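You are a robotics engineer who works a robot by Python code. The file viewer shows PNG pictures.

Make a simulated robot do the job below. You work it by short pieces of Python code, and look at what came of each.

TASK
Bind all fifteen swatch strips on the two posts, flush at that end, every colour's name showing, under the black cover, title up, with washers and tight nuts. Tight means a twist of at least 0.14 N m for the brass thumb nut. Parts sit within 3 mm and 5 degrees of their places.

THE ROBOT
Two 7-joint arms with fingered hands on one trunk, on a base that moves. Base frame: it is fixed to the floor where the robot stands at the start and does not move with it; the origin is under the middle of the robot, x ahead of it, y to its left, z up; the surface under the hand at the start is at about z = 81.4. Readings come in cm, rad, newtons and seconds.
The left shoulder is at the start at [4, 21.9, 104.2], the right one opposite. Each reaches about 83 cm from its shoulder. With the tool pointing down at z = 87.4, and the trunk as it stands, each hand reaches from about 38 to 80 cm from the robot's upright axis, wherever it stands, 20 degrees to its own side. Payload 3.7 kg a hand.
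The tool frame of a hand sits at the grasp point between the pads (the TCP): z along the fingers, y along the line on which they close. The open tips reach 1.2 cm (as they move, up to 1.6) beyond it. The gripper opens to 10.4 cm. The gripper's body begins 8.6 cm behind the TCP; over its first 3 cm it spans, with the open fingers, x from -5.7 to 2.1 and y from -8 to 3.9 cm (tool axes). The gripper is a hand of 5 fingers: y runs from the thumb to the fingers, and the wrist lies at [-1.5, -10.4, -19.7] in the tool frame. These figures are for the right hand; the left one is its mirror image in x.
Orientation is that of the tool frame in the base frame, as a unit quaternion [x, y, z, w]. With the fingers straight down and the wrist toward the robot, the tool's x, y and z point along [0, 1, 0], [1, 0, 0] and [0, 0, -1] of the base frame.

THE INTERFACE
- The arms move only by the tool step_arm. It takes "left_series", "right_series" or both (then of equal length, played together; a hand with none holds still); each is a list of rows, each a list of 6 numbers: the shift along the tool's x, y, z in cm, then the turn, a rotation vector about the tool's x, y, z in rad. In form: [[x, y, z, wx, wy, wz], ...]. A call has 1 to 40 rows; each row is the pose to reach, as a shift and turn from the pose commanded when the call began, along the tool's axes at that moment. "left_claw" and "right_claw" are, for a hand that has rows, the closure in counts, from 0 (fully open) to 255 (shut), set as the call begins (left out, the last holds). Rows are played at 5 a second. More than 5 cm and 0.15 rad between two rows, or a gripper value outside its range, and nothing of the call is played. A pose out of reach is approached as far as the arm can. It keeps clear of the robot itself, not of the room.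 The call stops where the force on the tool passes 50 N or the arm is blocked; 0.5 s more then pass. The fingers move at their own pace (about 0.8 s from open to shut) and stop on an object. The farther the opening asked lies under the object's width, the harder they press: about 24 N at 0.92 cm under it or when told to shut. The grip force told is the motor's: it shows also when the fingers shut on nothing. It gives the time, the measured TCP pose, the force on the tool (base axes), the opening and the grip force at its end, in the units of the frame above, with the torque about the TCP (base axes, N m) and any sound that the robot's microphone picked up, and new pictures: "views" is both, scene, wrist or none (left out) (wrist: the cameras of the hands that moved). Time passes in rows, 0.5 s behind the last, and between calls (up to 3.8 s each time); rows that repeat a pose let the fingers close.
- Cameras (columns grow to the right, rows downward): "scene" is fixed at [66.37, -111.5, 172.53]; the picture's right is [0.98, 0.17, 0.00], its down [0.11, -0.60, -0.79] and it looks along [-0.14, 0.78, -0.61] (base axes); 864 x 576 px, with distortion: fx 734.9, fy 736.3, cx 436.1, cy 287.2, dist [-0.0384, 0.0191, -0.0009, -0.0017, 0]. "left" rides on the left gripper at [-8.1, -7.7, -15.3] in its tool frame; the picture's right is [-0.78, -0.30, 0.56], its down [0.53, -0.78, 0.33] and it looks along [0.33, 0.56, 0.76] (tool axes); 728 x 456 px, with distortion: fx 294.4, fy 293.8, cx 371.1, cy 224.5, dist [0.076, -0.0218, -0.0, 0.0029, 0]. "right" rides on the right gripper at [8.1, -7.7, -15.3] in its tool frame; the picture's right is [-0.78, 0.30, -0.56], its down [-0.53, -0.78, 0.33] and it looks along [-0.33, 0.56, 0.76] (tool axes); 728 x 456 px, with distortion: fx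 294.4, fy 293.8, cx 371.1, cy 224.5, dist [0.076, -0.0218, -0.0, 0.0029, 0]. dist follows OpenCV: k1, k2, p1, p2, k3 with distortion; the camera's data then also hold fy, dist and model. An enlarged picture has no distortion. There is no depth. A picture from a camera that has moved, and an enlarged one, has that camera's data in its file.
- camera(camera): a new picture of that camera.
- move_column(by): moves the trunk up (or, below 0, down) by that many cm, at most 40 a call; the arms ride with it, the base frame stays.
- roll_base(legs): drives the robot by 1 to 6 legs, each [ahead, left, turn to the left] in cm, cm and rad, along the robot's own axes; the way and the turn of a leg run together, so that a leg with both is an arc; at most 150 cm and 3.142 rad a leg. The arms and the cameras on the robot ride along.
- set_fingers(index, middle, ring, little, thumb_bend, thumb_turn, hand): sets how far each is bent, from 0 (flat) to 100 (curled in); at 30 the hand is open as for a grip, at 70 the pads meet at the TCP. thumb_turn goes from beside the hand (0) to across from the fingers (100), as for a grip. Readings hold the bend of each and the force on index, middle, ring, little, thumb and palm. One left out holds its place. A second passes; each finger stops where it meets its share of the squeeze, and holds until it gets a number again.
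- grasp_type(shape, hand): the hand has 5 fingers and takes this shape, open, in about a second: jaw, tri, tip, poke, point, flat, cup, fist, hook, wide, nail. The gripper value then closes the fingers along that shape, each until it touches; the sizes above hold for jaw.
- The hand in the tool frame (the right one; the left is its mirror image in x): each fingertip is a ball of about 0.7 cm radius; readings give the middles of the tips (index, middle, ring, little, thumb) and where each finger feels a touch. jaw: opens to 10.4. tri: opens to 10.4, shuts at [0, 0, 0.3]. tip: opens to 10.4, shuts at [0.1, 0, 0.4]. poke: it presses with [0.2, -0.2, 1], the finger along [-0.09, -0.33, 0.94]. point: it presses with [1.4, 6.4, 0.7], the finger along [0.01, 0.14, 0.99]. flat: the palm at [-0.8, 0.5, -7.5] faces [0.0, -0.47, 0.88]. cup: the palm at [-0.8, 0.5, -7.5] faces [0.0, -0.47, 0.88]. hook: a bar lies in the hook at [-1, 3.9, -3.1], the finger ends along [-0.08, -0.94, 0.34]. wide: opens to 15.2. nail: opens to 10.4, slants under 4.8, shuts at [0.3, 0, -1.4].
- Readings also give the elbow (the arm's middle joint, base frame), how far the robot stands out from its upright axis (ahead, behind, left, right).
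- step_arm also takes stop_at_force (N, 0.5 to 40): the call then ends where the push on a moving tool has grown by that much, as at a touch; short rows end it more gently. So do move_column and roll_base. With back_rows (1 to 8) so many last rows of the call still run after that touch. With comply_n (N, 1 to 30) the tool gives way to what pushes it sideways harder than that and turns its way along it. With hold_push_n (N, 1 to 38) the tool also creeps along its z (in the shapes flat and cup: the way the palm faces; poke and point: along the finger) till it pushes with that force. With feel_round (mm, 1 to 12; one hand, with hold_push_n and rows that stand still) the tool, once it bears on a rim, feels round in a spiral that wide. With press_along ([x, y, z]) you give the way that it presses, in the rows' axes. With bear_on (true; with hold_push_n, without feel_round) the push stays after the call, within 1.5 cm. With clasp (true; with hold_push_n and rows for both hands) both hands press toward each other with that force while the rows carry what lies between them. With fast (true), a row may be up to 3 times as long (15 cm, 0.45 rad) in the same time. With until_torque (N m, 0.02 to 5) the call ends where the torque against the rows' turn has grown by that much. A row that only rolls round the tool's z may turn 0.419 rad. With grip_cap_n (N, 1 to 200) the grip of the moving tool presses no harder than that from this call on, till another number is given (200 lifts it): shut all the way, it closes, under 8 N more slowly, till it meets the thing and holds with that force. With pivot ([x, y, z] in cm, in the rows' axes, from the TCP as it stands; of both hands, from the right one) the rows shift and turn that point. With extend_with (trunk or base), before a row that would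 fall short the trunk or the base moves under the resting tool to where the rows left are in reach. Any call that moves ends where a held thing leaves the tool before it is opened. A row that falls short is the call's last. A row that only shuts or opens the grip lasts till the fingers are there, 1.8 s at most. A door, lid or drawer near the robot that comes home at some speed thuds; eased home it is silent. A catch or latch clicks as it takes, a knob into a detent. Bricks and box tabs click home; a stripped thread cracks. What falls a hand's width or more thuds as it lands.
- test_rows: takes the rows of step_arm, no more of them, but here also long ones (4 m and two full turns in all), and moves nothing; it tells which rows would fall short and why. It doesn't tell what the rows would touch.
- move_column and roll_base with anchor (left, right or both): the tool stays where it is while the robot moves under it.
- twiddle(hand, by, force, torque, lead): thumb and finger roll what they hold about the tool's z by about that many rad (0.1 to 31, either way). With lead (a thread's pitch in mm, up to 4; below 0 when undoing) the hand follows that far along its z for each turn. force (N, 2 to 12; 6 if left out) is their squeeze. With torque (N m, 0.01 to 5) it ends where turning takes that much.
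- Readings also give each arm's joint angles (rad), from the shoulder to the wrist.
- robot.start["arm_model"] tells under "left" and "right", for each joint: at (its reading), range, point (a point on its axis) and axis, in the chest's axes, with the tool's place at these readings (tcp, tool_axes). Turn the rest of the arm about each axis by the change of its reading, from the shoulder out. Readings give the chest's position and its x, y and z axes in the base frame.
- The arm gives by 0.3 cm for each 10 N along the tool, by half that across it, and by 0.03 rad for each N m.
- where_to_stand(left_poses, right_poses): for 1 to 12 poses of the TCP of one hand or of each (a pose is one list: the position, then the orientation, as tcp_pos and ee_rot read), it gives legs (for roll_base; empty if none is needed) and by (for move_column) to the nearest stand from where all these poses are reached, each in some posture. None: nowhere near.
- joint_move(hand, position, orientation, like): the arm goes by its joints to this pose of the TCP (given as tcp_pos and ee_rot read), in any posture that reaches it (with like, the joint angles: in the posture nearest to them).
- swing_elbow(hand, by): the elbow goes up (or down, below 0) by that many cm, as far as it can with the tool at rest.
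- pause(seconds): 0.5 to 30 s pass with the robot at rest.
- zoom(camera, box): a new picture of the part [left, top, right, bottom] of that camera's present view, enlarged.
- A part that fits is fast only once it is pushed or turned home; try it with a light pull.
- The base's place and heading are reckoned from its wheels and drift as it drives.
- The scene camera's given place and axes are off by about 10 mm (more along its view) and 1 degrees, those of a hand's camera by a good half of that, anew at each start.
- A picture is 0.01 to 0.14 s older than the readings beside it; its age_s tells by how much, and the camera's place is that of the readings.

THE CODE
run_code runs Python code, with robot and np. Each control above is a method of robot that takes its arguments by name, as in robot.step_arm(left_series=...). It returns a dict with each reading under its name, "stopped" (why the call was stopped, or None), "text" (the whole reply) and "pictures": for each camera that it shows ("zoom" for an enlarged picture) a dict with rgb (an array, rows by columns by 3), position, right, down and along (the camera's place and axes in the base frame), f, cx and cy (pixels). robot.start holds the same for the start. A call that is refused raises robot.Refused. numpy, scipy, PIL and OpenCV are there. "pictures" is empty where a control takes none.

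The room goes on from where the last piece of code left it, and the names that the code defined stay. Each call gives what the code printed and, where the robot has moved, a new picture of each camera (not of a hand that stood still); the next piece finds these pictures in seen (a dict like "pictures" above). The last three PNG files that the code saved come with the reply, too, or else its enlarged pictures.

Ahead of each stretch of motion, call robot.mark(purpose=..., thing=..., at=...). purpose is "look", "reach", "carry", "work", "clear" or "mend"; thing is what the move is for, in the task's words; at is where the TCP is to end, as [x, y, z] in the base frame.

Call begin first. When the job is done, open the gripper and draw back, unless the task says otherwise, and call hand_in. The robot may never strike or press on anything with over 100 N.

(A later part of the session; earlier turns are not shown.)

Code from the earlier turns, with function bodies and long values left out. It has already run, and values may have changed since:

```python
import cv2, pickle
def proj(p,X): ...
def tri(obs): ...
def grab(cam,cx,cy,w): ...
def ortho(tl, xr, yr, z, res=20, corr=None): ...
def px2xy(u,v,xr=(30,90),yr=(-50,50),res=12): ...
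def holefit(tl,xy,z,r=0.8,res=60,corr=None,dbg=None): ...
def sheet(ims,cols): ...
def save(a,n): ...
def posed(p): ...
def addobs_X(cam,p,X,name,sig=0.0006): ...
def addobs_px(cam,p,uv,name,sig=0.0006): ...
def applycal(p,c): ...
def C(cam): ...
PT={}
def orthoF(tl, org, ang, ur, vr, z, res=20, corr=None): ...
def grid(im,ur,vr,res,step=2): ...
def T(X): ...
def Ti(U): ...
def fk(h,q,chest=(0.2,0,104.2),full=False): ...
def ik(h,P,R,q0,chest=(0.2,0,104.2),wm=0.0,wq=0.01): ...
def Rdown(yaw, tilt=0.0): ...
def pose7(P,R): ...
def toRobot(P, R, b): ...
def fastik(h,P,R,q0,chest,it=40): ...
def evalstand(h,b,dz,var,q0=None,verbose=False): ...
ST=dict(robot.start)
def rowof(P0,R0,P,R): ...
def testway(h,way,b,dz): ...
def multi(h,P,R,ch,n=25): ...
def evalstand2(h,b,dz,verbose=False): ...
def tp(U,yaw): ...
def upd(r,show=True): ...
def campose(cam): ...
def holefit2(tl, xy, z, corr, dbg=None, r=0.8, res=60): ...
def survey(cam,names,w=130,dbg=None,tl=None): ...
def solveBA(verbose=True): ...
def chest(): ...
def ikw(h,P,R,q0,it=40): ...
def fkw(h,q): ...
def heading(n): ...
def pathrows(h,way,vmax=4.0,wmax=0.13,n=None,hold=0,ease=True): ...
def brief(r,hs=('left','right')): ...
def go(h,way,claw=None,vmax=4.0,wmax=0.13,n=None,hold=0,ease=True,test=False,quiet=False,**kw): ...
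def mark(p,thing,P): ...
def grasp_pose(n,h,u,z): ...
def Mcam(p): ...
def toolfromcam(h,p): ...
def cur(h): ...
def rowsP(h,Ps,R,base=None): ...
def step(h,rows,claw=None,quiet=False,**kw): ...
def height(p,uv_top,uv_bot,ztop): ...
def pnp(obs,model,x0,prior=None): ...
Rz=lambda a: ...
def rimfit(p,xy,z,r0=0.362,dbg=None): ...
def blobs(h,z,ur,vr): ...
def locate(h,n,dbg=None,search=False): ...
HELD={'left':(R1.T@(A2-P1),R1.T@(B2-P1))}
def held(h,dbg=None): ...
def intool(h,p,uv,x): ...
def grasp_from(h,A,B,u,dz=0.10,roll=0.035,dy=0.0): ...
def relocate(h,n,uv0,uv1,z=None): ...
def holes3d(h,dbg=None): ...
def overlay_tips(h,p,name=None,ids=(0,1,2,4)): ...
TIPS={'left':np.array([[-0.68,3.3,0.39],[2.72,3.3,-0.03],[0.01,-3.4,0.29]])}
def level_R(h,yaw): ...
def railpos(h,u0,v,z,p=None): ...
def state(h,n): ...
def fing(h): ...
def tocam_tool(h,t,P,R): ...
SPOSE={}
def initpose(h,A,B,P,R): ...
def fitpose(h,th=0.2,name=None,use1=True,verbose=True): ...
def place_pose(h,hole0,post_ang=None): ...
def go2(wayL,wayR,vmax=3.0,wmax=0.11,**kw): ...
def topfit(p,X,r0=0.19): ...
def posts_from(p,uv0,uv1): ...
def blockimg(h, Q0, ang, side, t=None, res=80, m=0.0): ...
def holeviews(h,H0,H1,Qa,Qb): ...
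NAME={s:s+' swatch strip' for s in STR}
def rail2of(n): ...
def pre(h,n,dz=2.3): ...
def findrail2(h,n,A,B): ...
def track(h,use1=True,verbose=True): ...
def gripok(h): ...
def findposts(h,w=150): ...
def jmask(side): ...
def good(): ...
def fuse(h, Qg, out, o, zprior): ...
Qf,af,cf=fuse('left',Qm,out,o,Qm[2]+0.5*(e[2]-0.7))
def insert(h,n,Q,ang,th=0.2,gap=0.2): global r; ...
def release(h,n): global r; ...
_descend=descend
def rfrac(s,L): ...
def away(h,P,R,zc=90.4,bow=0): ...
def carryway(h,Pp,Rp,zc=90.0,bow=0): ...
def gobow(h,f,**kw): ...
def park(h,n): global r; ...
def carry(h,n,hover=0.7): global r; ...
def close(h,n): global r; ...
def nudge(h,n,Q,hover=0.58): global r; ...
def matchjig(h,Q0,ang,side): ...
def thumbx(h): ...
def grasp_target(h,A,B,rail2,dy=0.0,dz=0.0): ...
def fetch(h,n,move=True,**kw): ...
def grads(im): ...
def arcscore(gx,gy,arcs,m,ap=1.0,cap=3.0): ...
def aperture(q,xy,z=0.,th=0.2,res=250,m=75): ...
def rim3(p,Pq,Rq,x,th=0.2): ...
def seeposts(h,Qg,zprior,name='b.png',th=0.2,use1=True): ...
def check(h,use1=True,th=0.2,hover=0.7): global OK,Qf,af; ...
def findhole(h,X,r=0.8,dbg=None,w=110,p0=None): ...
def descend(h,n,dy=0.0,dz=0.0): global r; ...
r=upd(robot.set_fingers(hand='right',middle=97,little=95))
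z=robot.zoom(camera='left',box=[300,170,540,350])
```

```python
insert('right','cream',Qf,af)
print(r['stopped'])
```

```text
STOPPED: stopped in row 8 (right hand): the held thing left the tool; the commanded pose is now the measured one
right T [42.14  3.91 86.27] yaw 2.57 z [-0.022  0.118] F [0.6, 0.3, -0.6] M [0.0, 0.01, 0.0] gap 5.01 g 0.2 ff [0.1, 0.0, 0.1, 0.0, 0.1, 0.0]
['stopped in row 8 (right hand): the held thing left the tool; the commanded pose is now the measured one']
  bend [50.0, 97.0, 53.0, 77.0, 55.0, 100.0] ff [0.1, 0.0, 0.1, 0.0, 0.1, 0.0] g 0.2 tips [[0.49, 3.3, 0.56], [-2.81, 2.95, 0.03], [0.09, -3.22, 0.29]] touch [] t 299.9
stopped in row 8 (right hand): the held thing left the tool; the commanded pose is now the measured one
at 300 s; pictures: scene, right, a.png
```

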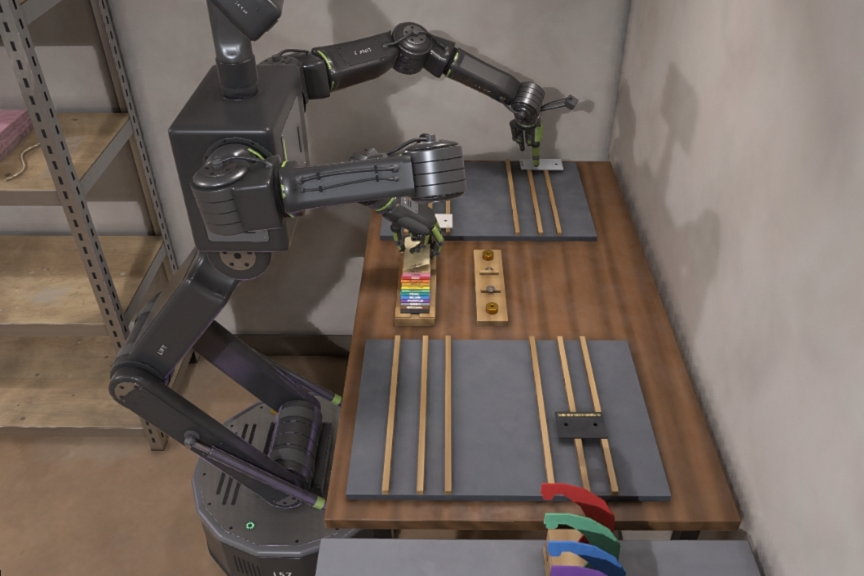

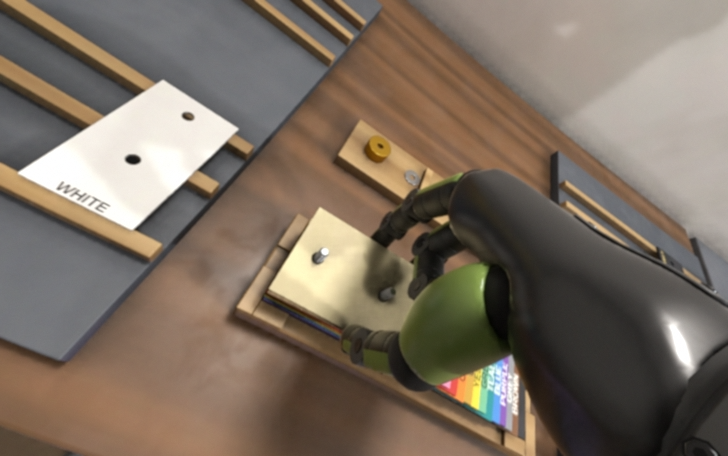

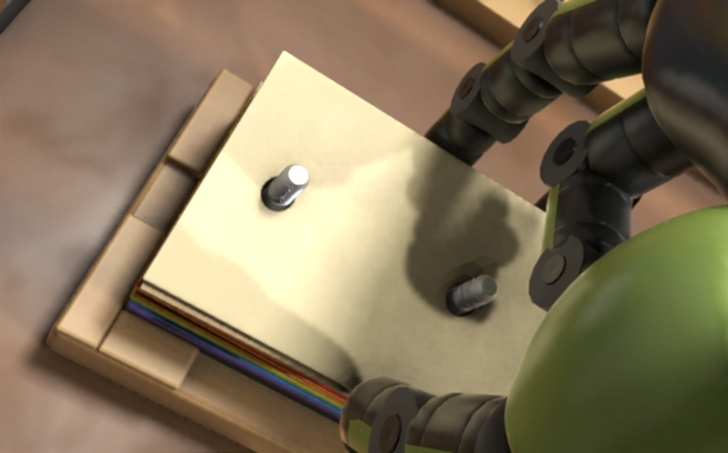

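```python
mark('clear',NAME['cream'],cur('right')[0]+[0,0,6])
r=upd(robot.set_fingers(hand='right',index=45,ring=45,thumb_bend=45,thumb_turn=99,little=35));fing('right'); COUNT=13
z=robot.zoom(camera='right',box=[220,170,460,350]);save(z['pictures']['zoom']['rgb'],'a.png')
print(ST['right_fingertips'])
```

```text
bend [45.0, 97.0, 45.0, 73.0, 47.0, 99.0] ff [0.0, 0.0, 0.0, 0.0, 0.1, 0.1] g 0.1 tips [[0.58, 3.89, 0.45], [-2.75, 3.97, 0.03], [0.11, -4.2, 0.28]] touch [] t 306.0
[[0.58, 3.89, 0.45], [-1.02, -0.97, -5.32], [-2.75, 3.97, 0.03], [-3.38, 0.37, -1.54], [0.11, -4.2, 0.28]]
at 306 s; pictures: scene, right, a.png
```

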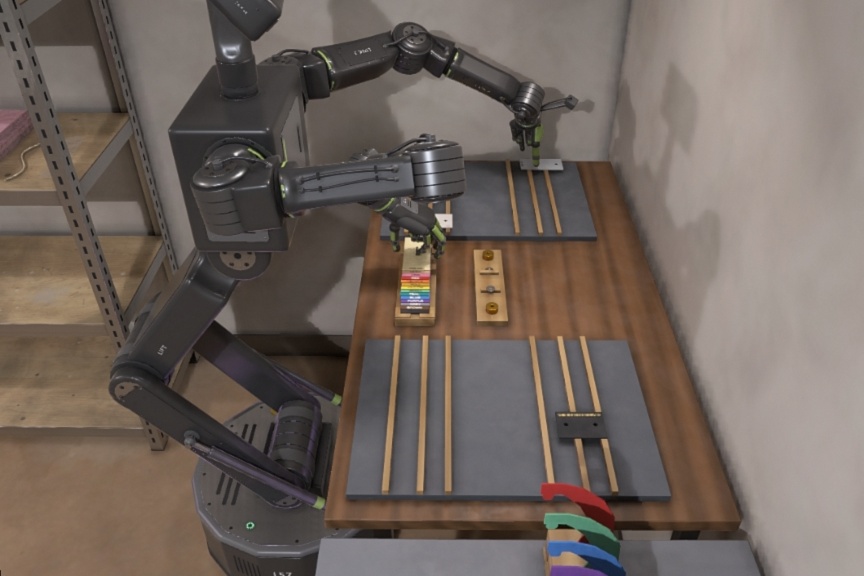

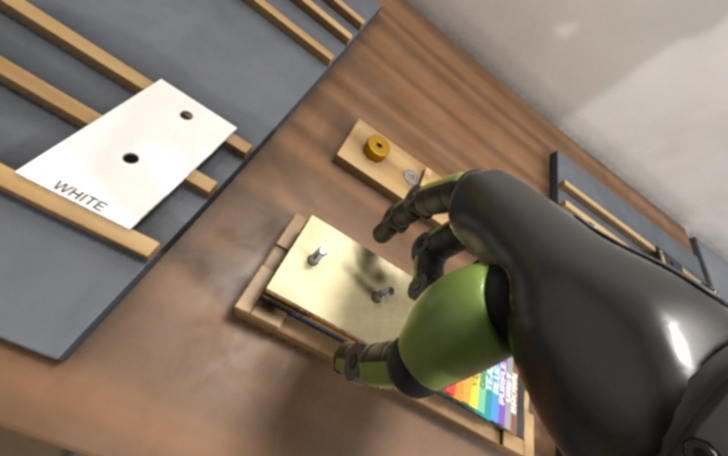

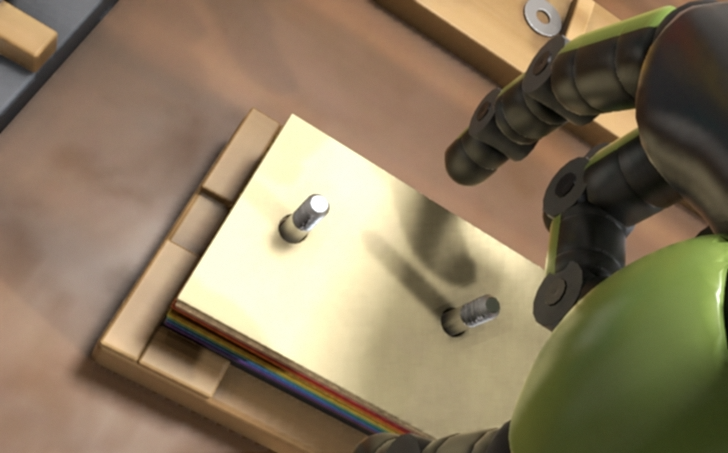

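```python
TH=0.2
PT['cover0'][2]=82.7;PT['cover1'][2]=82.7
thumbx('right'); park('right','cover')
WID,HEAD=5.6,1.5
def edgefit(h,A,Rw,th=None,p0=None,zr=0.5,yr=0.06,name=None,fixz=False,back=(2.0,2.0)):
    """A: hole0 (top) on its ray; Rw: strip axes. Finds depth along the ray and yaw from the outline."""
    th=th or TH;p0=p0 or campose(h);q=C(h)(p0);o=q['position']
    t=C(h)(grab(h,*proj(q,A),230));img=cv2.GaussianBlur(t['rgb'].astype(np.float32),(0,0),1.0)
    gx=cv2.Sobel(img,cv2.CV_32F,1,0,ksize=3)/8;gy=cv2.Sobel(img,cv2.CV_32F,0,1,ksize=3)/8
    oc=Rw.T@(o-A);s=np.sign(oc[1]);L=np.linspace(0,1,60)[:,None]
    def seg(a,b): return np.array(a)+(np.array(b)-np.array(a))*L
    w=WID/2
    E=[(seg([HEAD-.1,-s*w,0],[HEAD-back[0],-s*w,0]),1.0),(seg([HEAD-.1,s*w,0],[HEAD-back[1],s*w,0]),0.6),(seg([HEAD-.1,s*w,-th],[HEAD-back[1],s*w,-th]),0.6),(seg([HEAD,-w+.1,0],[HEAD,w-.1,0]),1.0)]
    if oc[0]>HEAD: E.append((seg([HEAD,-w+.1,-th],[HEAD,w-.1,-th]),1.0))
    def pose(dz,a):
        return o+(A-o)*(1+dz/(A[2]-o[2])),Rw@Rz(a)
    def sc(dz,a):
        A1,R1=pose(dz,a);out=[]
        for X,wt in E:
            uv=proj(t,A1+X@R1.T).astype(np.float32);d=uv[-1]-uv[0];nn=np.array([-d[1],d[0]])/np.linalg.norm(d)
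            g=cv2.remap(gx,uv[None,:,0],uv[None,:,1],cv2.INTER_LINEAR)[0]*nn[0]+cv2.remap(gy,uv[None,:,0],uv[None,:,1],cv2.INTER_LINEAR)[0]*nn[1]
            out.append(wt*np.mean(np.sqrt(np.linalg.norm(g,axis=1))))
        return out
    dzs=[0] if fixz else np.arange(-zr,zr+.001,0.04)
    best=max((sum(sc(dz,a)),dz,a) for dz in dzs for a in np.arange(-yr,yr+.0001,0.006))
    dzs=[0] if fixz else best[1]+np.arange(-.04,.041,0.01)
    best=max((sum(sc(dz,a)),dz,a) for dz in dzs for a in best[2]+np.arange(-.006,.0061,0.001))
    A1,R1=pose(*best[1:]);print('  edges: dz %.3f yaw %.4f'%best[1:],np.round(sc(*best[1:]),2))
    if name:
        im=t['rgb'].copy()
        for X,wt in E:
            for u in proj(t,A1+X@R1.T)[::4]: im[int(round(np.clip(u[1],0,455))),int(round(np.clip(u[0],0,727)))]=(255,0,255)
        save(im,name)
    return A1,R1
A,B=locate('left','silver');print(T(A),T(B))
ang=np.arctan2(*(A-B)[[1,0]])
edgefit('left',A,Rz(ang),name='a.png')
TH=0.3
A,B=locate('right','cover');print(T(A),T(B))
ang=np.arctan2(*(A-B)[[1,0]])
edgefit('right',A,Rz(ang),name='b.png');TH=0.2
```

```text
right T [ 70.89 -41.8   85.23] yaw -89.68 z [0.121 0.017] F [-0.2, 0.7, 0.6] M [0.04, 0.0, -0.03] gap 6.57 g 0.2 ff [0.1, 0.0, 0.0, 0.0, 0.0, 0.0]
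   aperture used 472 0.75
silver rim 0.378 0.388 inl 0.7 0.86 z 82.684
[76.575 47.054 82.684] [71.778 47.034 82.684]
  edges: dz -0.160 yaw -0.0030 [7.59 3.13 3.7  7.66]
   aperture used 390 0.76
   aperture used 211 0.68
cover rim 0.378 0.378 inl 0.7 0.7 z 82.656
[ 72.46  -41.795  82.656] [ 67.663 -41.776  82.656]
  edges: dz -0.110 yaw 0.0050 [4.95 2.16 2.05 3.5  4.21]
at 310 s; pictures: scene, right, a.png, b.png
```

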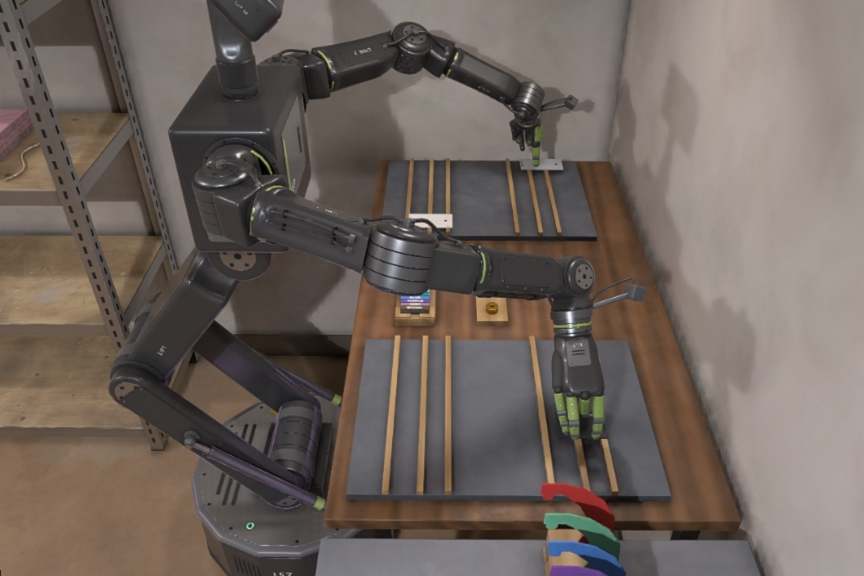

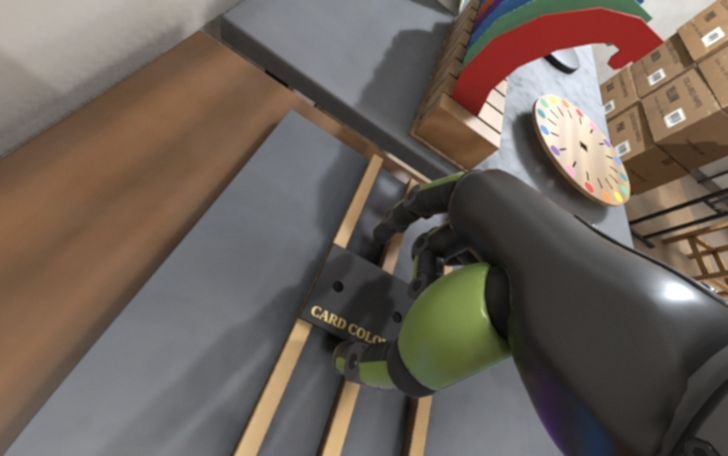

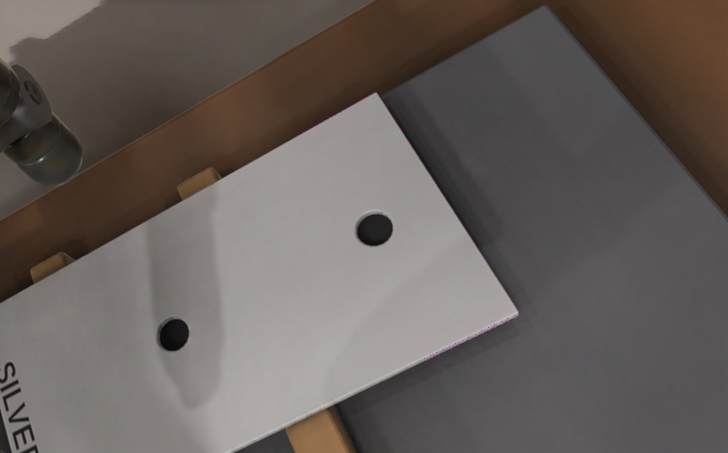

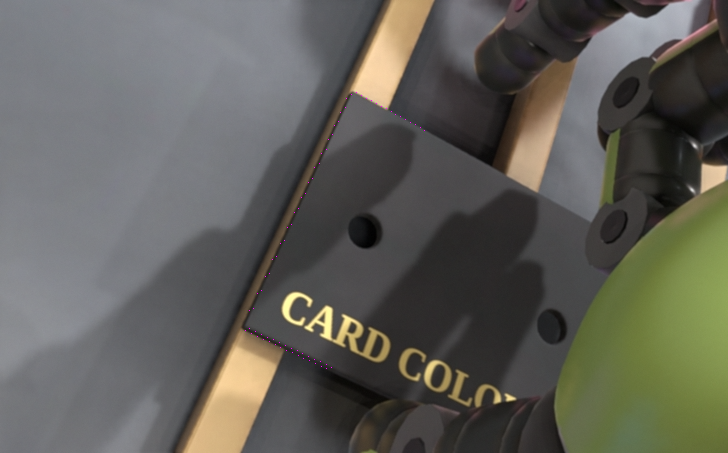

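```python
h,n='left','silver';thumbx(h)
descend(h,n);A,B=PT[n+'0'],PT[n+'1'];edgefit(h,A,Rz(np.arctan2(*(A-B)[[1,0]])))
close(h,n);gripok(h);A,B=PT[n+'0'],PT[n+'1'];edgefit(h,A,Rz(np.arctan2(*(A-B)[[1,0]])))
carry(h,n);check(h)
Pq,Rq=SPOSE[h];p0=campose(h);P1,R1=toolfromcam(h,p0);edgefit(h,P1+R1@Pq,R1@Rq,p0=p0,name='a.png')
```

```text
aperture used 473 0.74
silver rim 0.378 0.387 inl 0.7 0.83 z 82.677
rail 3 [73.63 73.64]
left T [70.76 46.67 82.9 ] yaw 90.29 z [0.121 0.024] F [0.5, 0.3, -0.4] M [-0.01, 0.01, 0.01] gap 6.55 g 0.0 ff [0.0, 0.0, 0.0, 0.0, 0.1, 0.0]
   aperture used 439 0.65
silver rim 0.378 0.382 inl 0.7 0.81 z 82.66
  holes in tool [-5.767  0.235  0.954] [-1.006  0.23   0.363] tips rel top [-0.07, -0.13, -0.04]
height error 0.041
  edges: dz -0.110 yaw -0.0080 [7.1  2.05 3.79 7.28]
  bend [48.0, 97.0, 49.0, 95.0, 53.0, 99.0] ff [2.0, 0.0, 1.3, 0.1, 3.2, 0.2] g 2.9 tips [[-0.72, 3.44, 0.36], [2.79, 3.42, 0.07], [-0.33, -3.27, 0.29]] touch [[-0.67, 3.0, 0.48], [2.68, 2.86, 0.11], [-0.2, -2.6, 0.37]] t 313.8
   aperture used 585 0.74
silver rim 0.378 0.376 inl 0.7 0.81 z 82.513
  holes in tool [-5.865  0.42   1.036] [-1.111  0.177  0.445] tips rel top [0.05, -0.1, 0.05]
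  edges: dz -0.100 yaw -0.0050 [7.28 2.35 3.59 7.23]
left T [42.41  1.74 87.69] yaw -183.19 z [-0.017  0.125] F [0.0, 0.4, 0.9] M [-0.01, -0.02, 0.01] gap 5.23 g 2.7 ff [1.8, 0.0, 1.2, 0.1, 2.7, 0.0]
  bend [48.0, 97.0, 49.0, 95.0, 54.0, 99.0] ff [1.8, 0.0, 1.2, 0.1, 2.7, 0.0] g 2.7 tips [[-0.72, 3.44, 0.36], [2.79, 3.42, 0.07], [-0.17, -3.17, 0.42]] touch [[-0.7, 2.97, 0.52], [2.65, 2.79, 0.1], [-0.18, -2.73, 0.63]] t 318.8
   hole 0 aperture [-0.02  -0.172] 428 rim [-0.029 -0.166] 0.382 0.97
   hole -4.797 aperture [-4.761 -0.112] 461 rim [-4.766 -0.08 ] 0.402 0.51
track: change [ 0.029 -0.031  0.126  0.013 -0.005] cost 8.5 holes 2
jig match 0.79 shift [0.038 0.062 0.   ]
posts: score 274 du 0.020 dv 0.068 dz -0.13 dyaw 0.004
hole0-post [0.301 0.085 0.391]
OK True
  edges: dz 0.310 yaw 0.0090 [7.17 3.09 0.95 2.77]
at 319 s; pictures: scene, left, b.png, a.png
```

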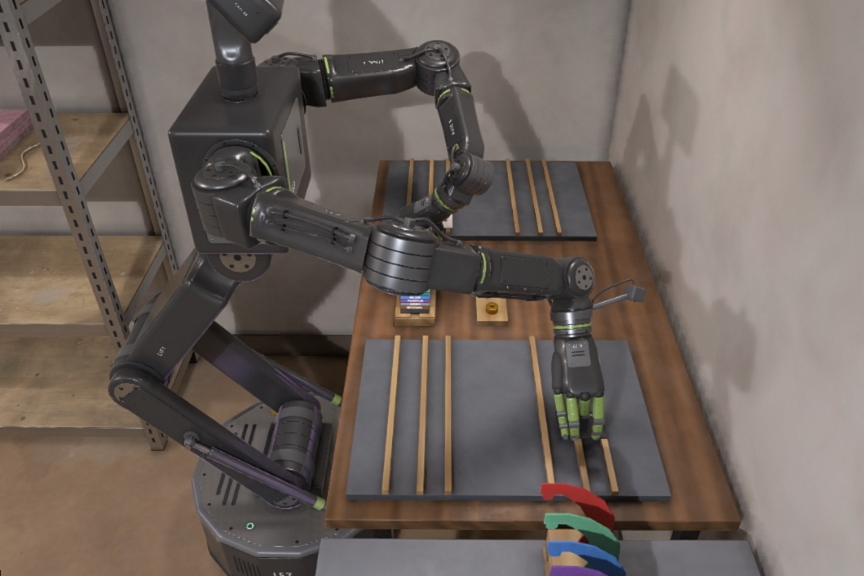

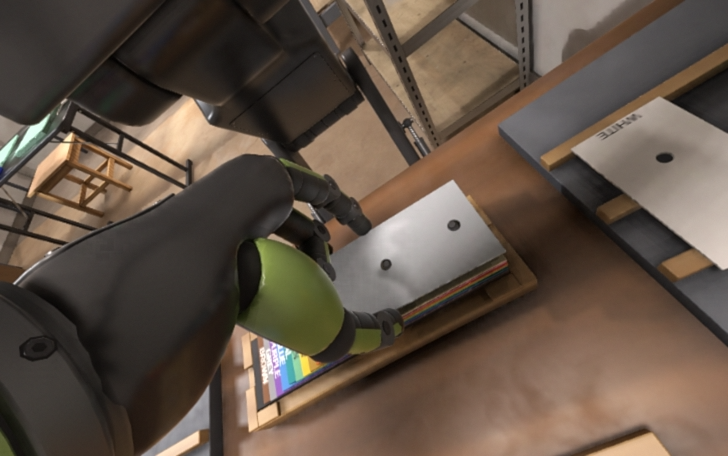

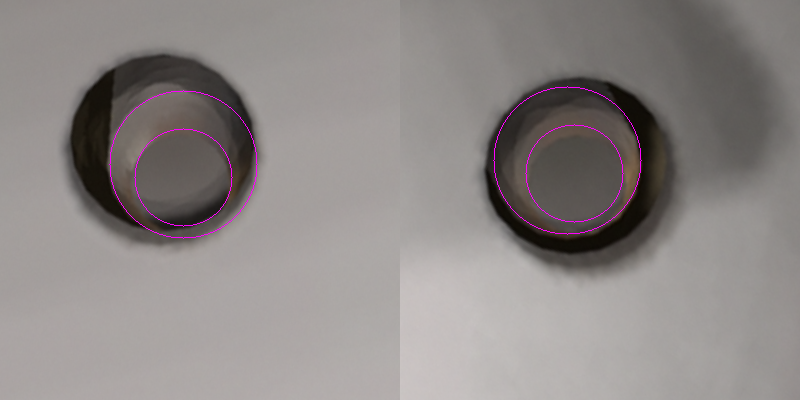

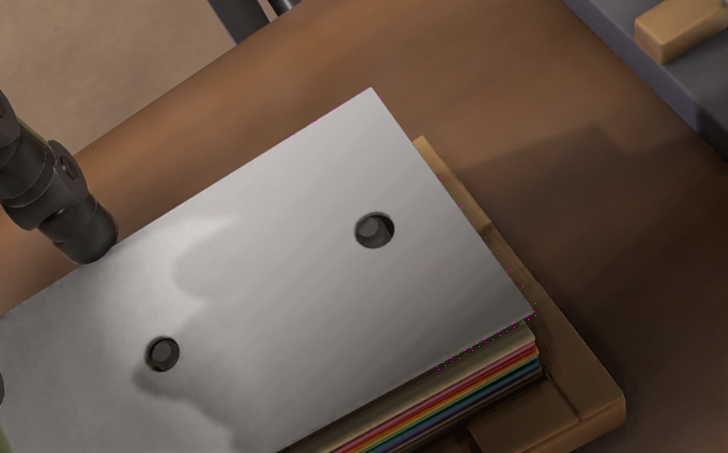

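```python
insert('left','silver',Qf,af)
print(r['stopped'])
```

```text
STOPPED: stopped in row 7 (left hand): the force on the tool changed by as much as was asked; the commanded pose now lies on the row's line, as far along as the tool got
left T [42.23  1.59 86.13] yaw -182.28 z [-0.025  0.14 ] F [-0.1, 0.1, 0.7] M [-0.03, -0.03, -0.03] gap 4.8 g 0.4 ff [0.2, 0.0, 0.3, 0.0, 0.7, 0.0]
["stopped in row 7 (left hand): the force on the tool changed by as much as was asked; the commanded pose now lies on the row's line, as far along as the tool got"]
  bend [51.0, 97.0, 51.0, 95.0, 53.0, 100.0] ff [0.2, 0.0, 0.3, 0.0, 0.7, 0.0] g 0.4 tips [[-0.63, 3.26, 0.45], [2.71, 3.21, 0.09], [-0.07, -3.13, 0.28]] touch [[-0.03, -2.68, 0.89]] t 321.1
stopped in row 7 (left hand): the force on the tool changed by as much as was asked; the commanded pose now lies on the row's line, as far along as the tool got
at 321 s; pictures: scene, left, a.png
```

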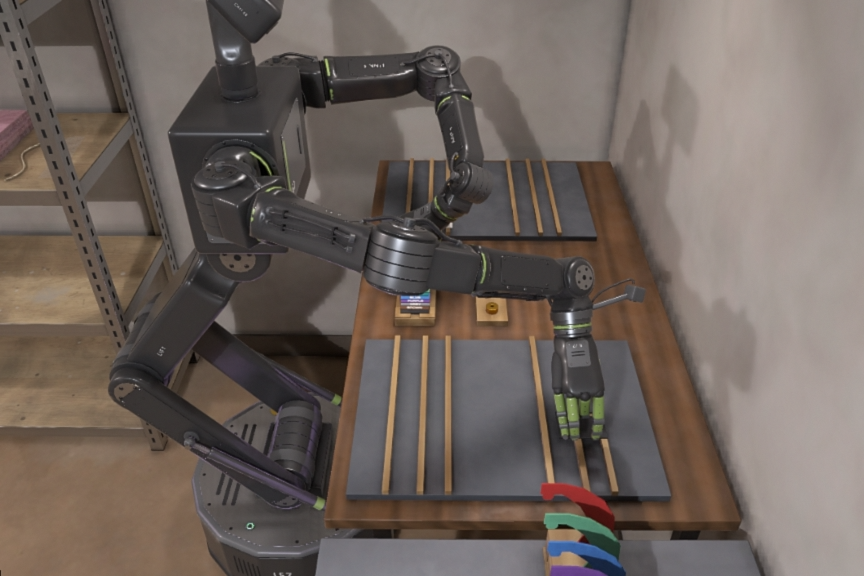

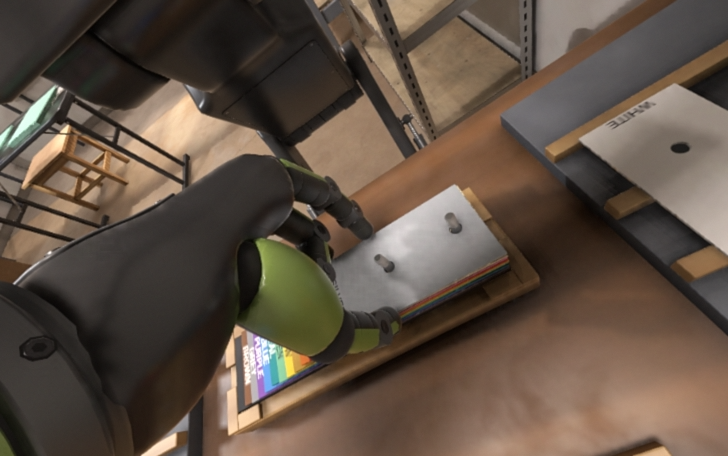

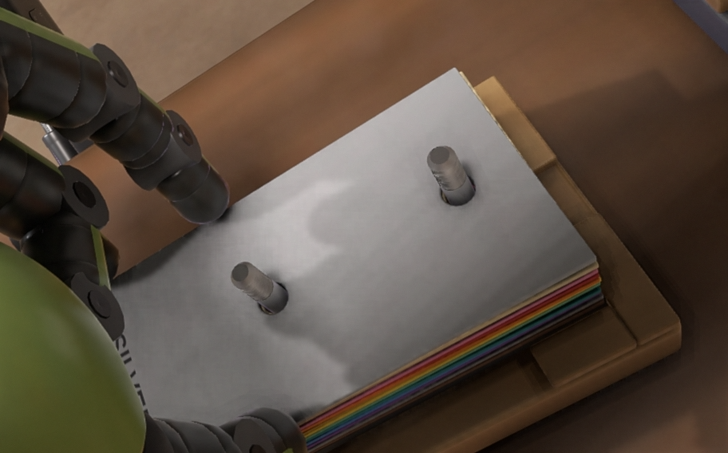

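```python
release('left','silver'); COUNT=14
thumbx('left'); park('left','white')
WID,HEAD=5.565,1.49
A,B=locate('left','white');print(T(A),T(B),T(PT['white0']))
ang=np.arctan2(*(A-B)[[1,0]])
edgefit('left',A,Rz(ang),name='a.png',back=(2.0,1.6))
```

```text
bend [45.0, 97.0, 46.0, 95.0, 44.0, 99.0] ff [0.1, 0.0, 0.0, 0.1, 0.0, 0.0] g 0.0 tips [[-0.57, 3.91, 0.35], [2.73, 3.74, 0.07], [-0.15, -4.06, 0.38]] touch [] t 322.3
left T [45.66 19.67 84.97] yaw 90.0 z [0.13  0.023] F [-0.1, -0.3, 0.0] M [0.02, -0.04, 0.01] gap 6.57 g 0.1 ff [0.1, 0.0, 0.0, 0.1, 0.1, 0.1]
   aperture used 478 0.38
white rim 0.386 0.378 inl 0.94 0.7 z 82.628
[47.882 19.749 82.628] [43.085 19.748 82.628] [48.028 19.738 82.603]
  edges: dz -0.120 yaw 0.0010 [7.94 4.03 3.46 8.45 8.06]
at 326 s; pictures: scene, left, a.png
```

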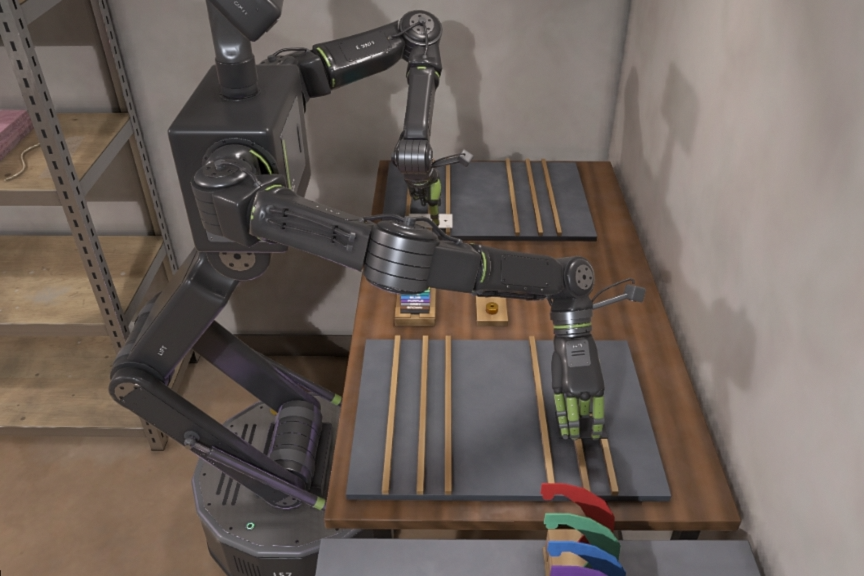

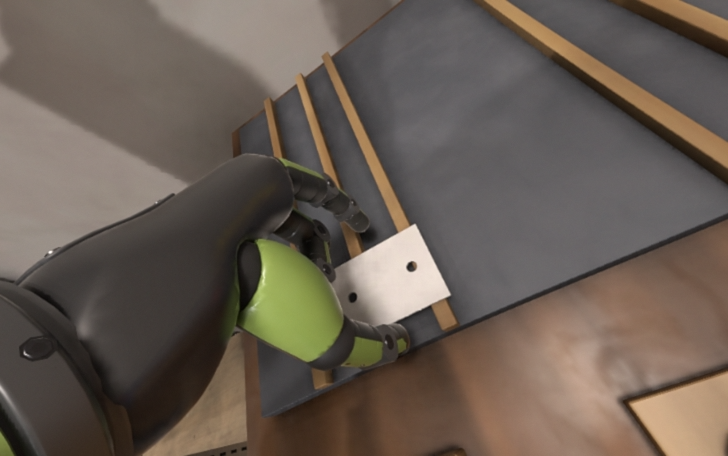

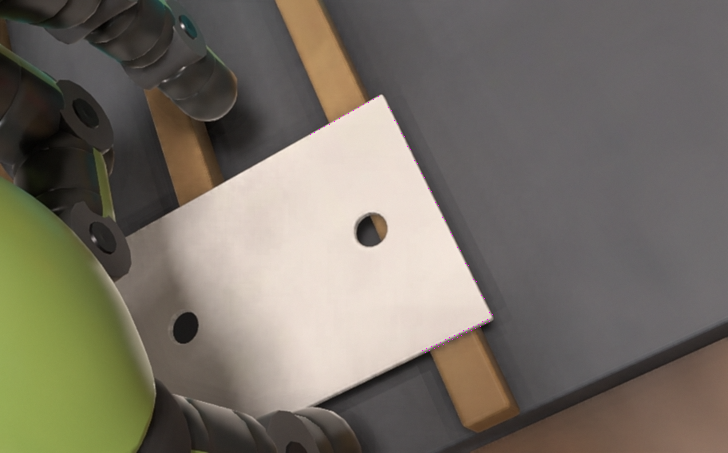

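```python
state2=state
EB={'white':(0.12,-0.001+0.003),'cover':(0.0,-0.005)};BACK={'white':(2.0,1.5),'cover':(1.8,1.3)}
def state(h,n):
    if n not in EB: return state2(h,n)
    A,B=PT[n+'0'],PT[n+'1'];p0=campose(h);t,d,rad,inl=findhole(h,A,p0=p0);o=t['position']
    A=o+d*(A[2]-o[2])/d[2];A1,R1=edgefit(h,A,Rz(np.arctan2(*(A-B)[[1,0]])) if False else Rz(np.arctan2(*(PT[n+'0']-B)[[1,0]])),p0=p0,zr=0.44,name='a.png',back=BACK[n])
    z=A1[2]+EB[n][0];a=o+d*(z-o[2])/d[2];b_=a-4.797*(R1@Rz(EB[n][1]))[:,0]
    PT[n+'0'],PT[n+'1']=a,b_;P1,Rt=toolfromcam(h,p0)
    print(n,'z',round(z,3),'rim',round(rad,3),inl,'holes in tool',Rt.T@(a-P1),Rt.T@(b_-P1),'tips rel top',[float(round((P1+Rt@t)[2]-a[2],2)) for t in np.array(ST[h+'_fingertips'])[[0,2,4]]])
    return Rt.T@(a-P1),Rt.T@(b_-P1)
h,n='left','white'
_descend(h,n,dz=-0.05)
P1,R1=cur(h);print('tips',np.mean([(P1+R1@t)[2] for t in TIPS[h]])-PT[n+'0'][2], 'abs',np.mean([(P1+R1@t)[2] for t in TIPS[h]]))
```

```text
aperture used 477 0.39
white rim 0.386 0.378 inl 0.96 0.7 z 82.629
rail 3 [48.44 48.45]
left T [45.69 19.7  82.67] yaw 89.98 z [0.119 0.024] F [0.1, 0.3, 0.3] M [0.01, 0.01, 0.02] gap 6.57 g 0.0 ff [0.0, 0.0, 0.1, 0.1, 0.0, 0.1]
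   aperture used 354 0.56
  edges: dz -0.090 yaw 0.0030 [7.63 4.4  2.13 8.31 7.73]
white z 82.659 rim 0.378 0.7 holes in tool [-2.287  0.059  0.291] [ 2.474  0.032 -0.293] tips rel top [-0.24, -0.31, -0.37]
tips -0.29949761073194736 abs 82.3591741575222
at 328 s; pictures: scene, left, a.png
```

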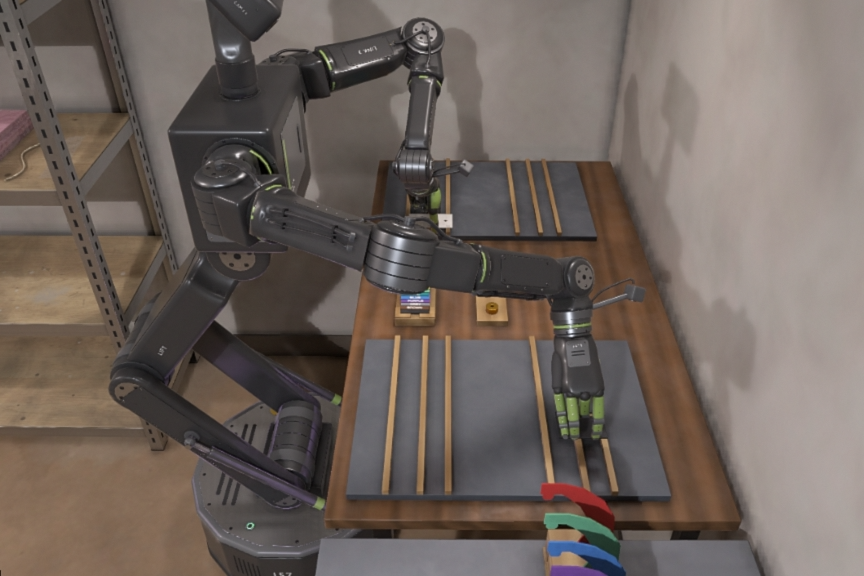

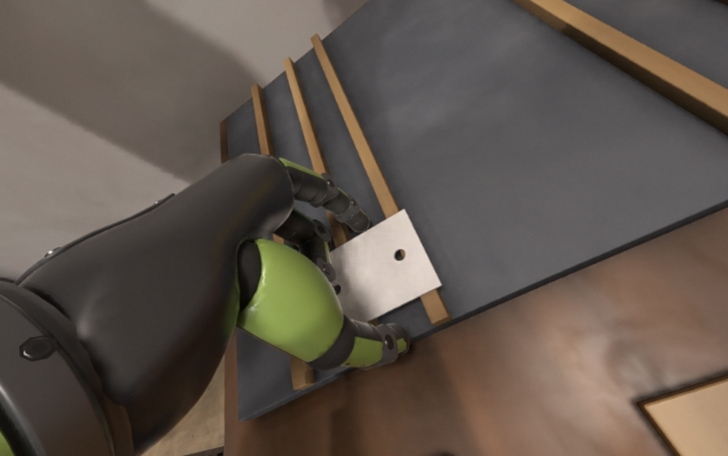

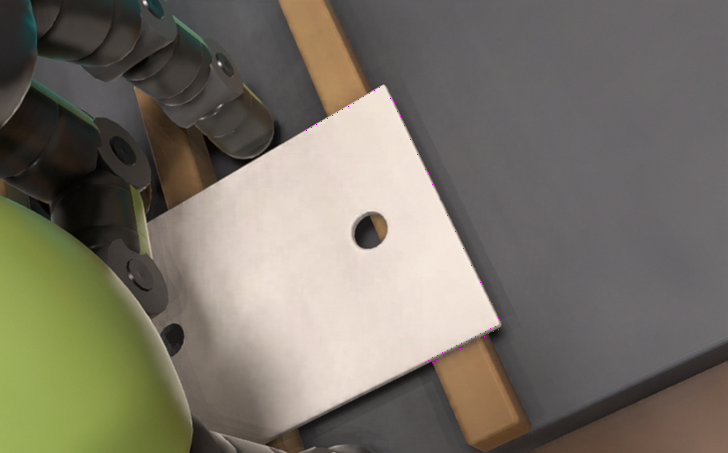

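```python
dbg=[];A,B=locate(h,n,dbg);P1,R1=cur(h);print(R1.T@(A-P1),R1.T@(B-P1),np.mean([(P1+R1@t)[2] for t in TIPS[h]])-A[2])
save(sheet(dbg,2),'b.png')
```

```text
aperture used 360 0.56
   aperture used 339 0.39
white rim 0.378 0.378 inl 0.7 0.7 z 82.548
[-2.248  0.119  0.397] [ 2.513  0.123 -0.186] -0.18895278708124863
at 328 s; pictures: b.png
```

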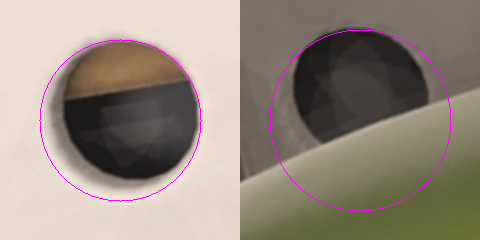

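```python
EB['white']=(0.03,0.0)
close(h,n);gripok(h)
dbg=[];A,B=locate(h,n,dbg);P1,R1=cur(h);print(R1.T@(A-P1),R1.T@(B-P1),np.mean([(P1+R1@t)[2] for t in TIPS[h]])-A[2])
save(sheet(dbg,2),'b.png')
```

```text
bend [49.0, 97.0, 50.0, 95.0, 52.0, 99.0] ff [1.5, 0.0, 1.1, 0.0, 2.6, 0.0] g 3.1 tips [[-0.5, 3.42, 0.42], [2.78, 3.29, 0.09], [-0.23, -3.39, 0.36]] touch [[-0.55, 2.89, 0.4], [2.83, 2.77, -0.01], [-0.1, -2.81, 0.37]] t 329.2
   aperture used 361 0.68
  edges: dz -0.100 yaw 0.0390 [7.44 4.12 2.2  7.98 7.69]
white z 82.589 rim 0.378 0.7 holes in tool [-2.284  0.112  0.391] [ 2.473 -0.102 -0.193] tips rel top [-0.23, -0.3, -0.24]
   aperture used 354 0.64
   aperture used 302 0.39
white rim 0.378 0.378 inl 0.7 0.7 z 82.531
[-2.263  0.141  0.447] [ 2.494 -0.047 -0.137] -0.1417135793341231
at 329 s; pictures: scene, left, a.png, b.png
```

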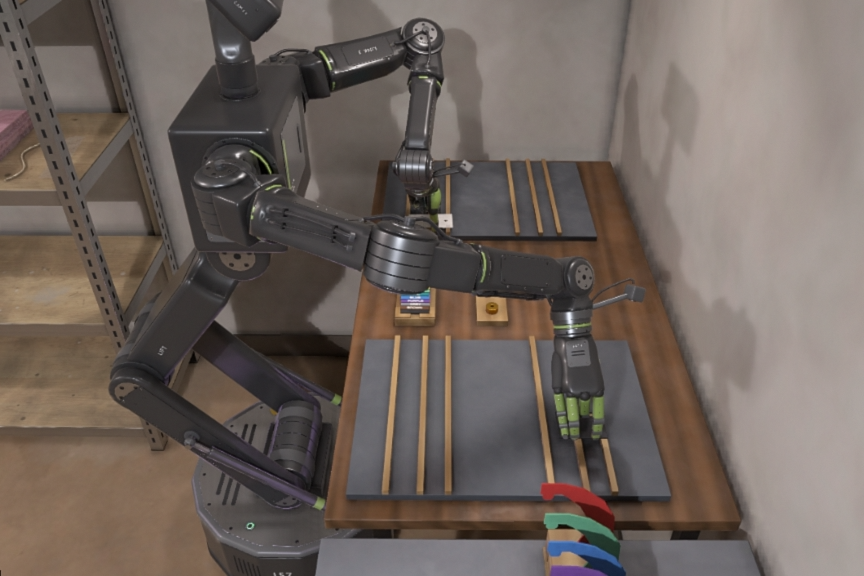

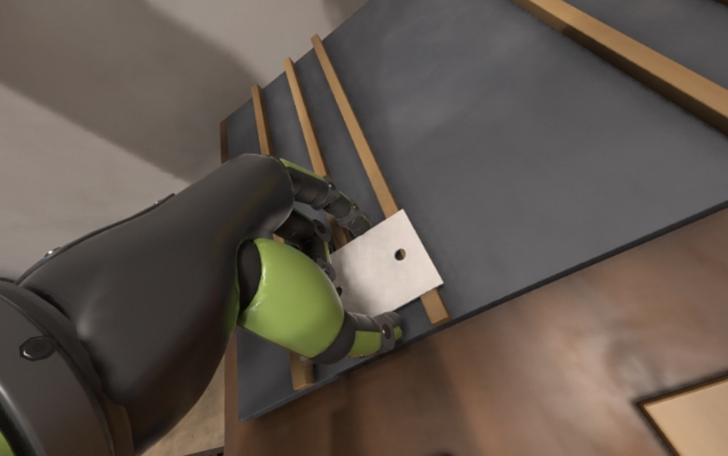

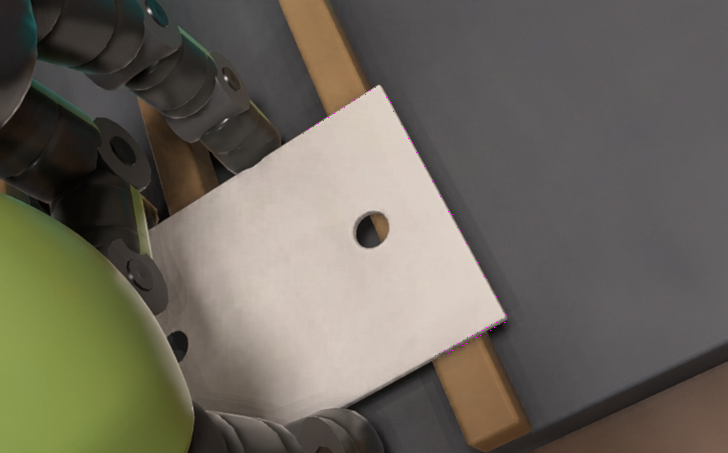

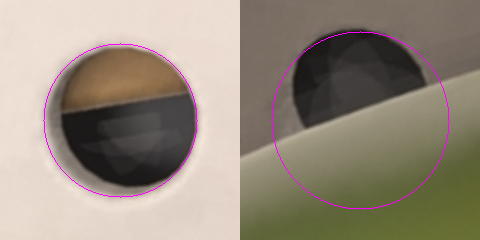

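```python
a0,b0=HELD[h];a1,b1=R1.T@(A-P1),R1.T@(B-P1)
HELD[h]=((a0+a1)/2,(b0+b1)/2);initpose(h,*HELD[h],*cur(h))
carry(h,n);check(h)
Pq,Rq=SPOSE[h];p0=campose(h);P1,R1=toolfromcam(h,p0);edgefit(h,P1+R1@Pq,R1@Rq,p0=p0,name='a.png',zr=0.16,yr=0.03,back=BACK[n]);print(Pq,Rq[:,0])
```

```text
left T [42.3   5.19 87.63] yaw -182.48 z [-0.022  0.123] F [0.9, 0.1, 0.9] M [0.03, -0.02, 0.0] gap 5.28 g 3.1 ff [1.7, 0.1, 1.7, 0.0, 3.3, 0.1]
  bend [49.0, 97.0, 51.0, 95.0, 53.0, 99.0] ff [1.7, 0.1, 1.7, 0.0, 3.3, 0.1] g 3.1 tips [[-0.62, 3.39, 0.49], [2.63, 3.19, 0.13], [-0.23, -3.39, 0.36]] touch [[-0.62, 2.89, 0.45], [2.68, 2.71, 0.15], [-0.23, -2.67, 0.46]] t 333.1
   hole 0 aperture [0.056 0.08 ] 422 rim [0.064 0.054] 0.382 0.86
   hole -4.797 aperture [-4.709 -0.052] 254 rim [-4.75  -0.046] 0.418 0.28
track: change [-0.065  0.012  0.021 -0.009  0.017] cost 1.2 holes 2
jig match 0.76 shift [-0.025 -0.038  0.   ]
posts: score 361 du 0.068 dv 0.076 dz -0.09 dyaw 0.000
hole0-post [0.158 0.058 0.658]
OK True
  edges: dz 0.010 yaw 0.0090 [8.23 1.87 3.28 8.04 7.43]
[-2.339  0.179  0.42 ] [-0.992  0.059  0.113]
at 333 s; pictures: scene, left, b.png, a.png
```

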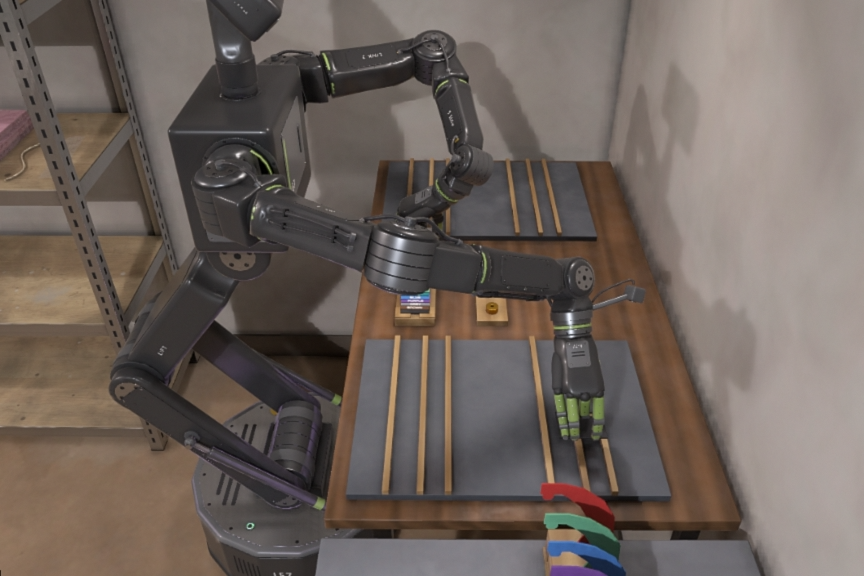

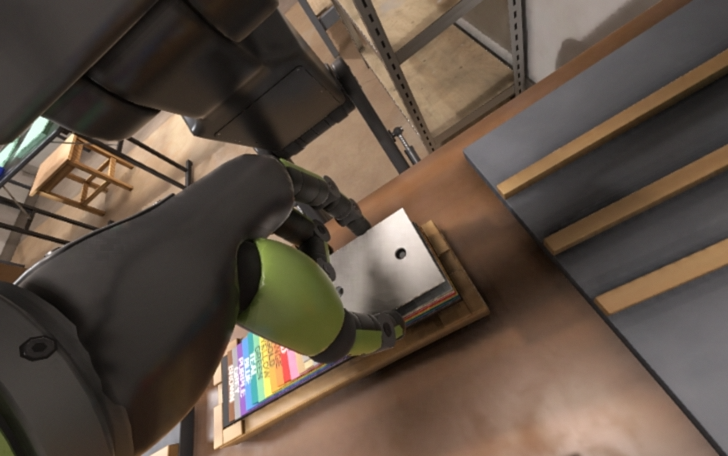

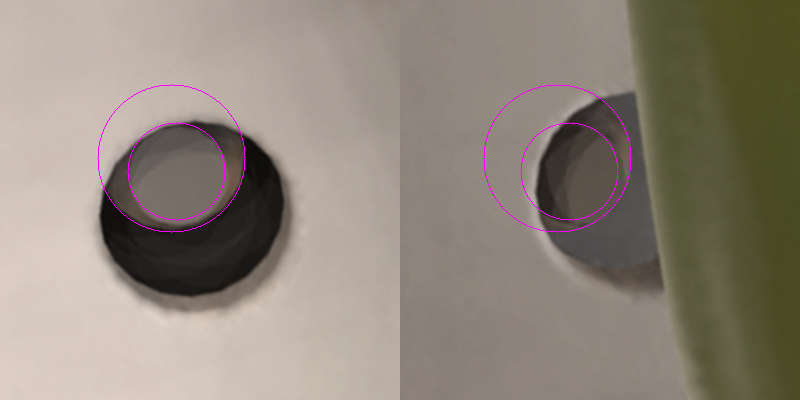

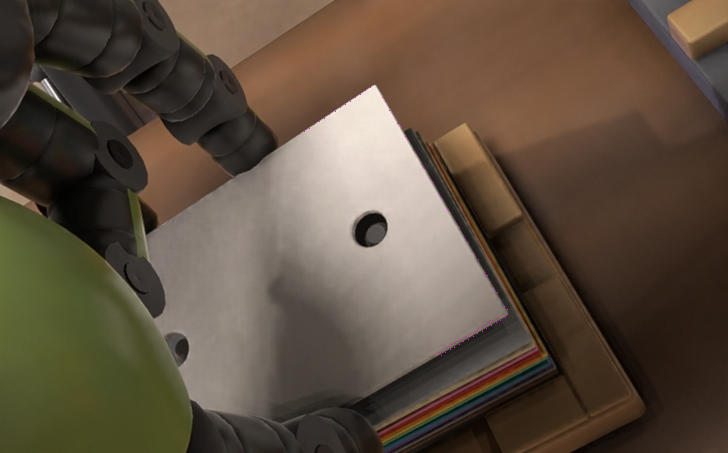

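```python
Pq,Rq=SPOSE[h];SPOSE[h]=(Pq,Rq@Rz(0.002))
insert('left','white',Qf,af)
print(r['stopped'])
```

```text
left T [42.14  5.17 85.94] yaw -183.35 z [-0.012  0.113] F [-0.1, 0.1, 0.2] M [0.02, -0.02, -0.01] gap 5.28 g 3.1 ff [1.7, 0.0, 1.6, 0.1, 3.4, 0.0]
  bend [49.0, 97.0, 51.0, 95.0, 53.0, 99.0] ff [1.7, 0.0, 1.6, 0.1, 3.4, 0.0] g 3.1 tips [[-0.62, 3.39, 0.49], [2.63, 3.19, 0.13], [-0.23, -3.39, 0.36]] touch [[-0.63, 2.91, 0.45], [2.7, 2.63, 0.03], [-0.22, -2.71, 0.4]] t 334.9
None
at 335 s; pictures: scene, left, a.png
```

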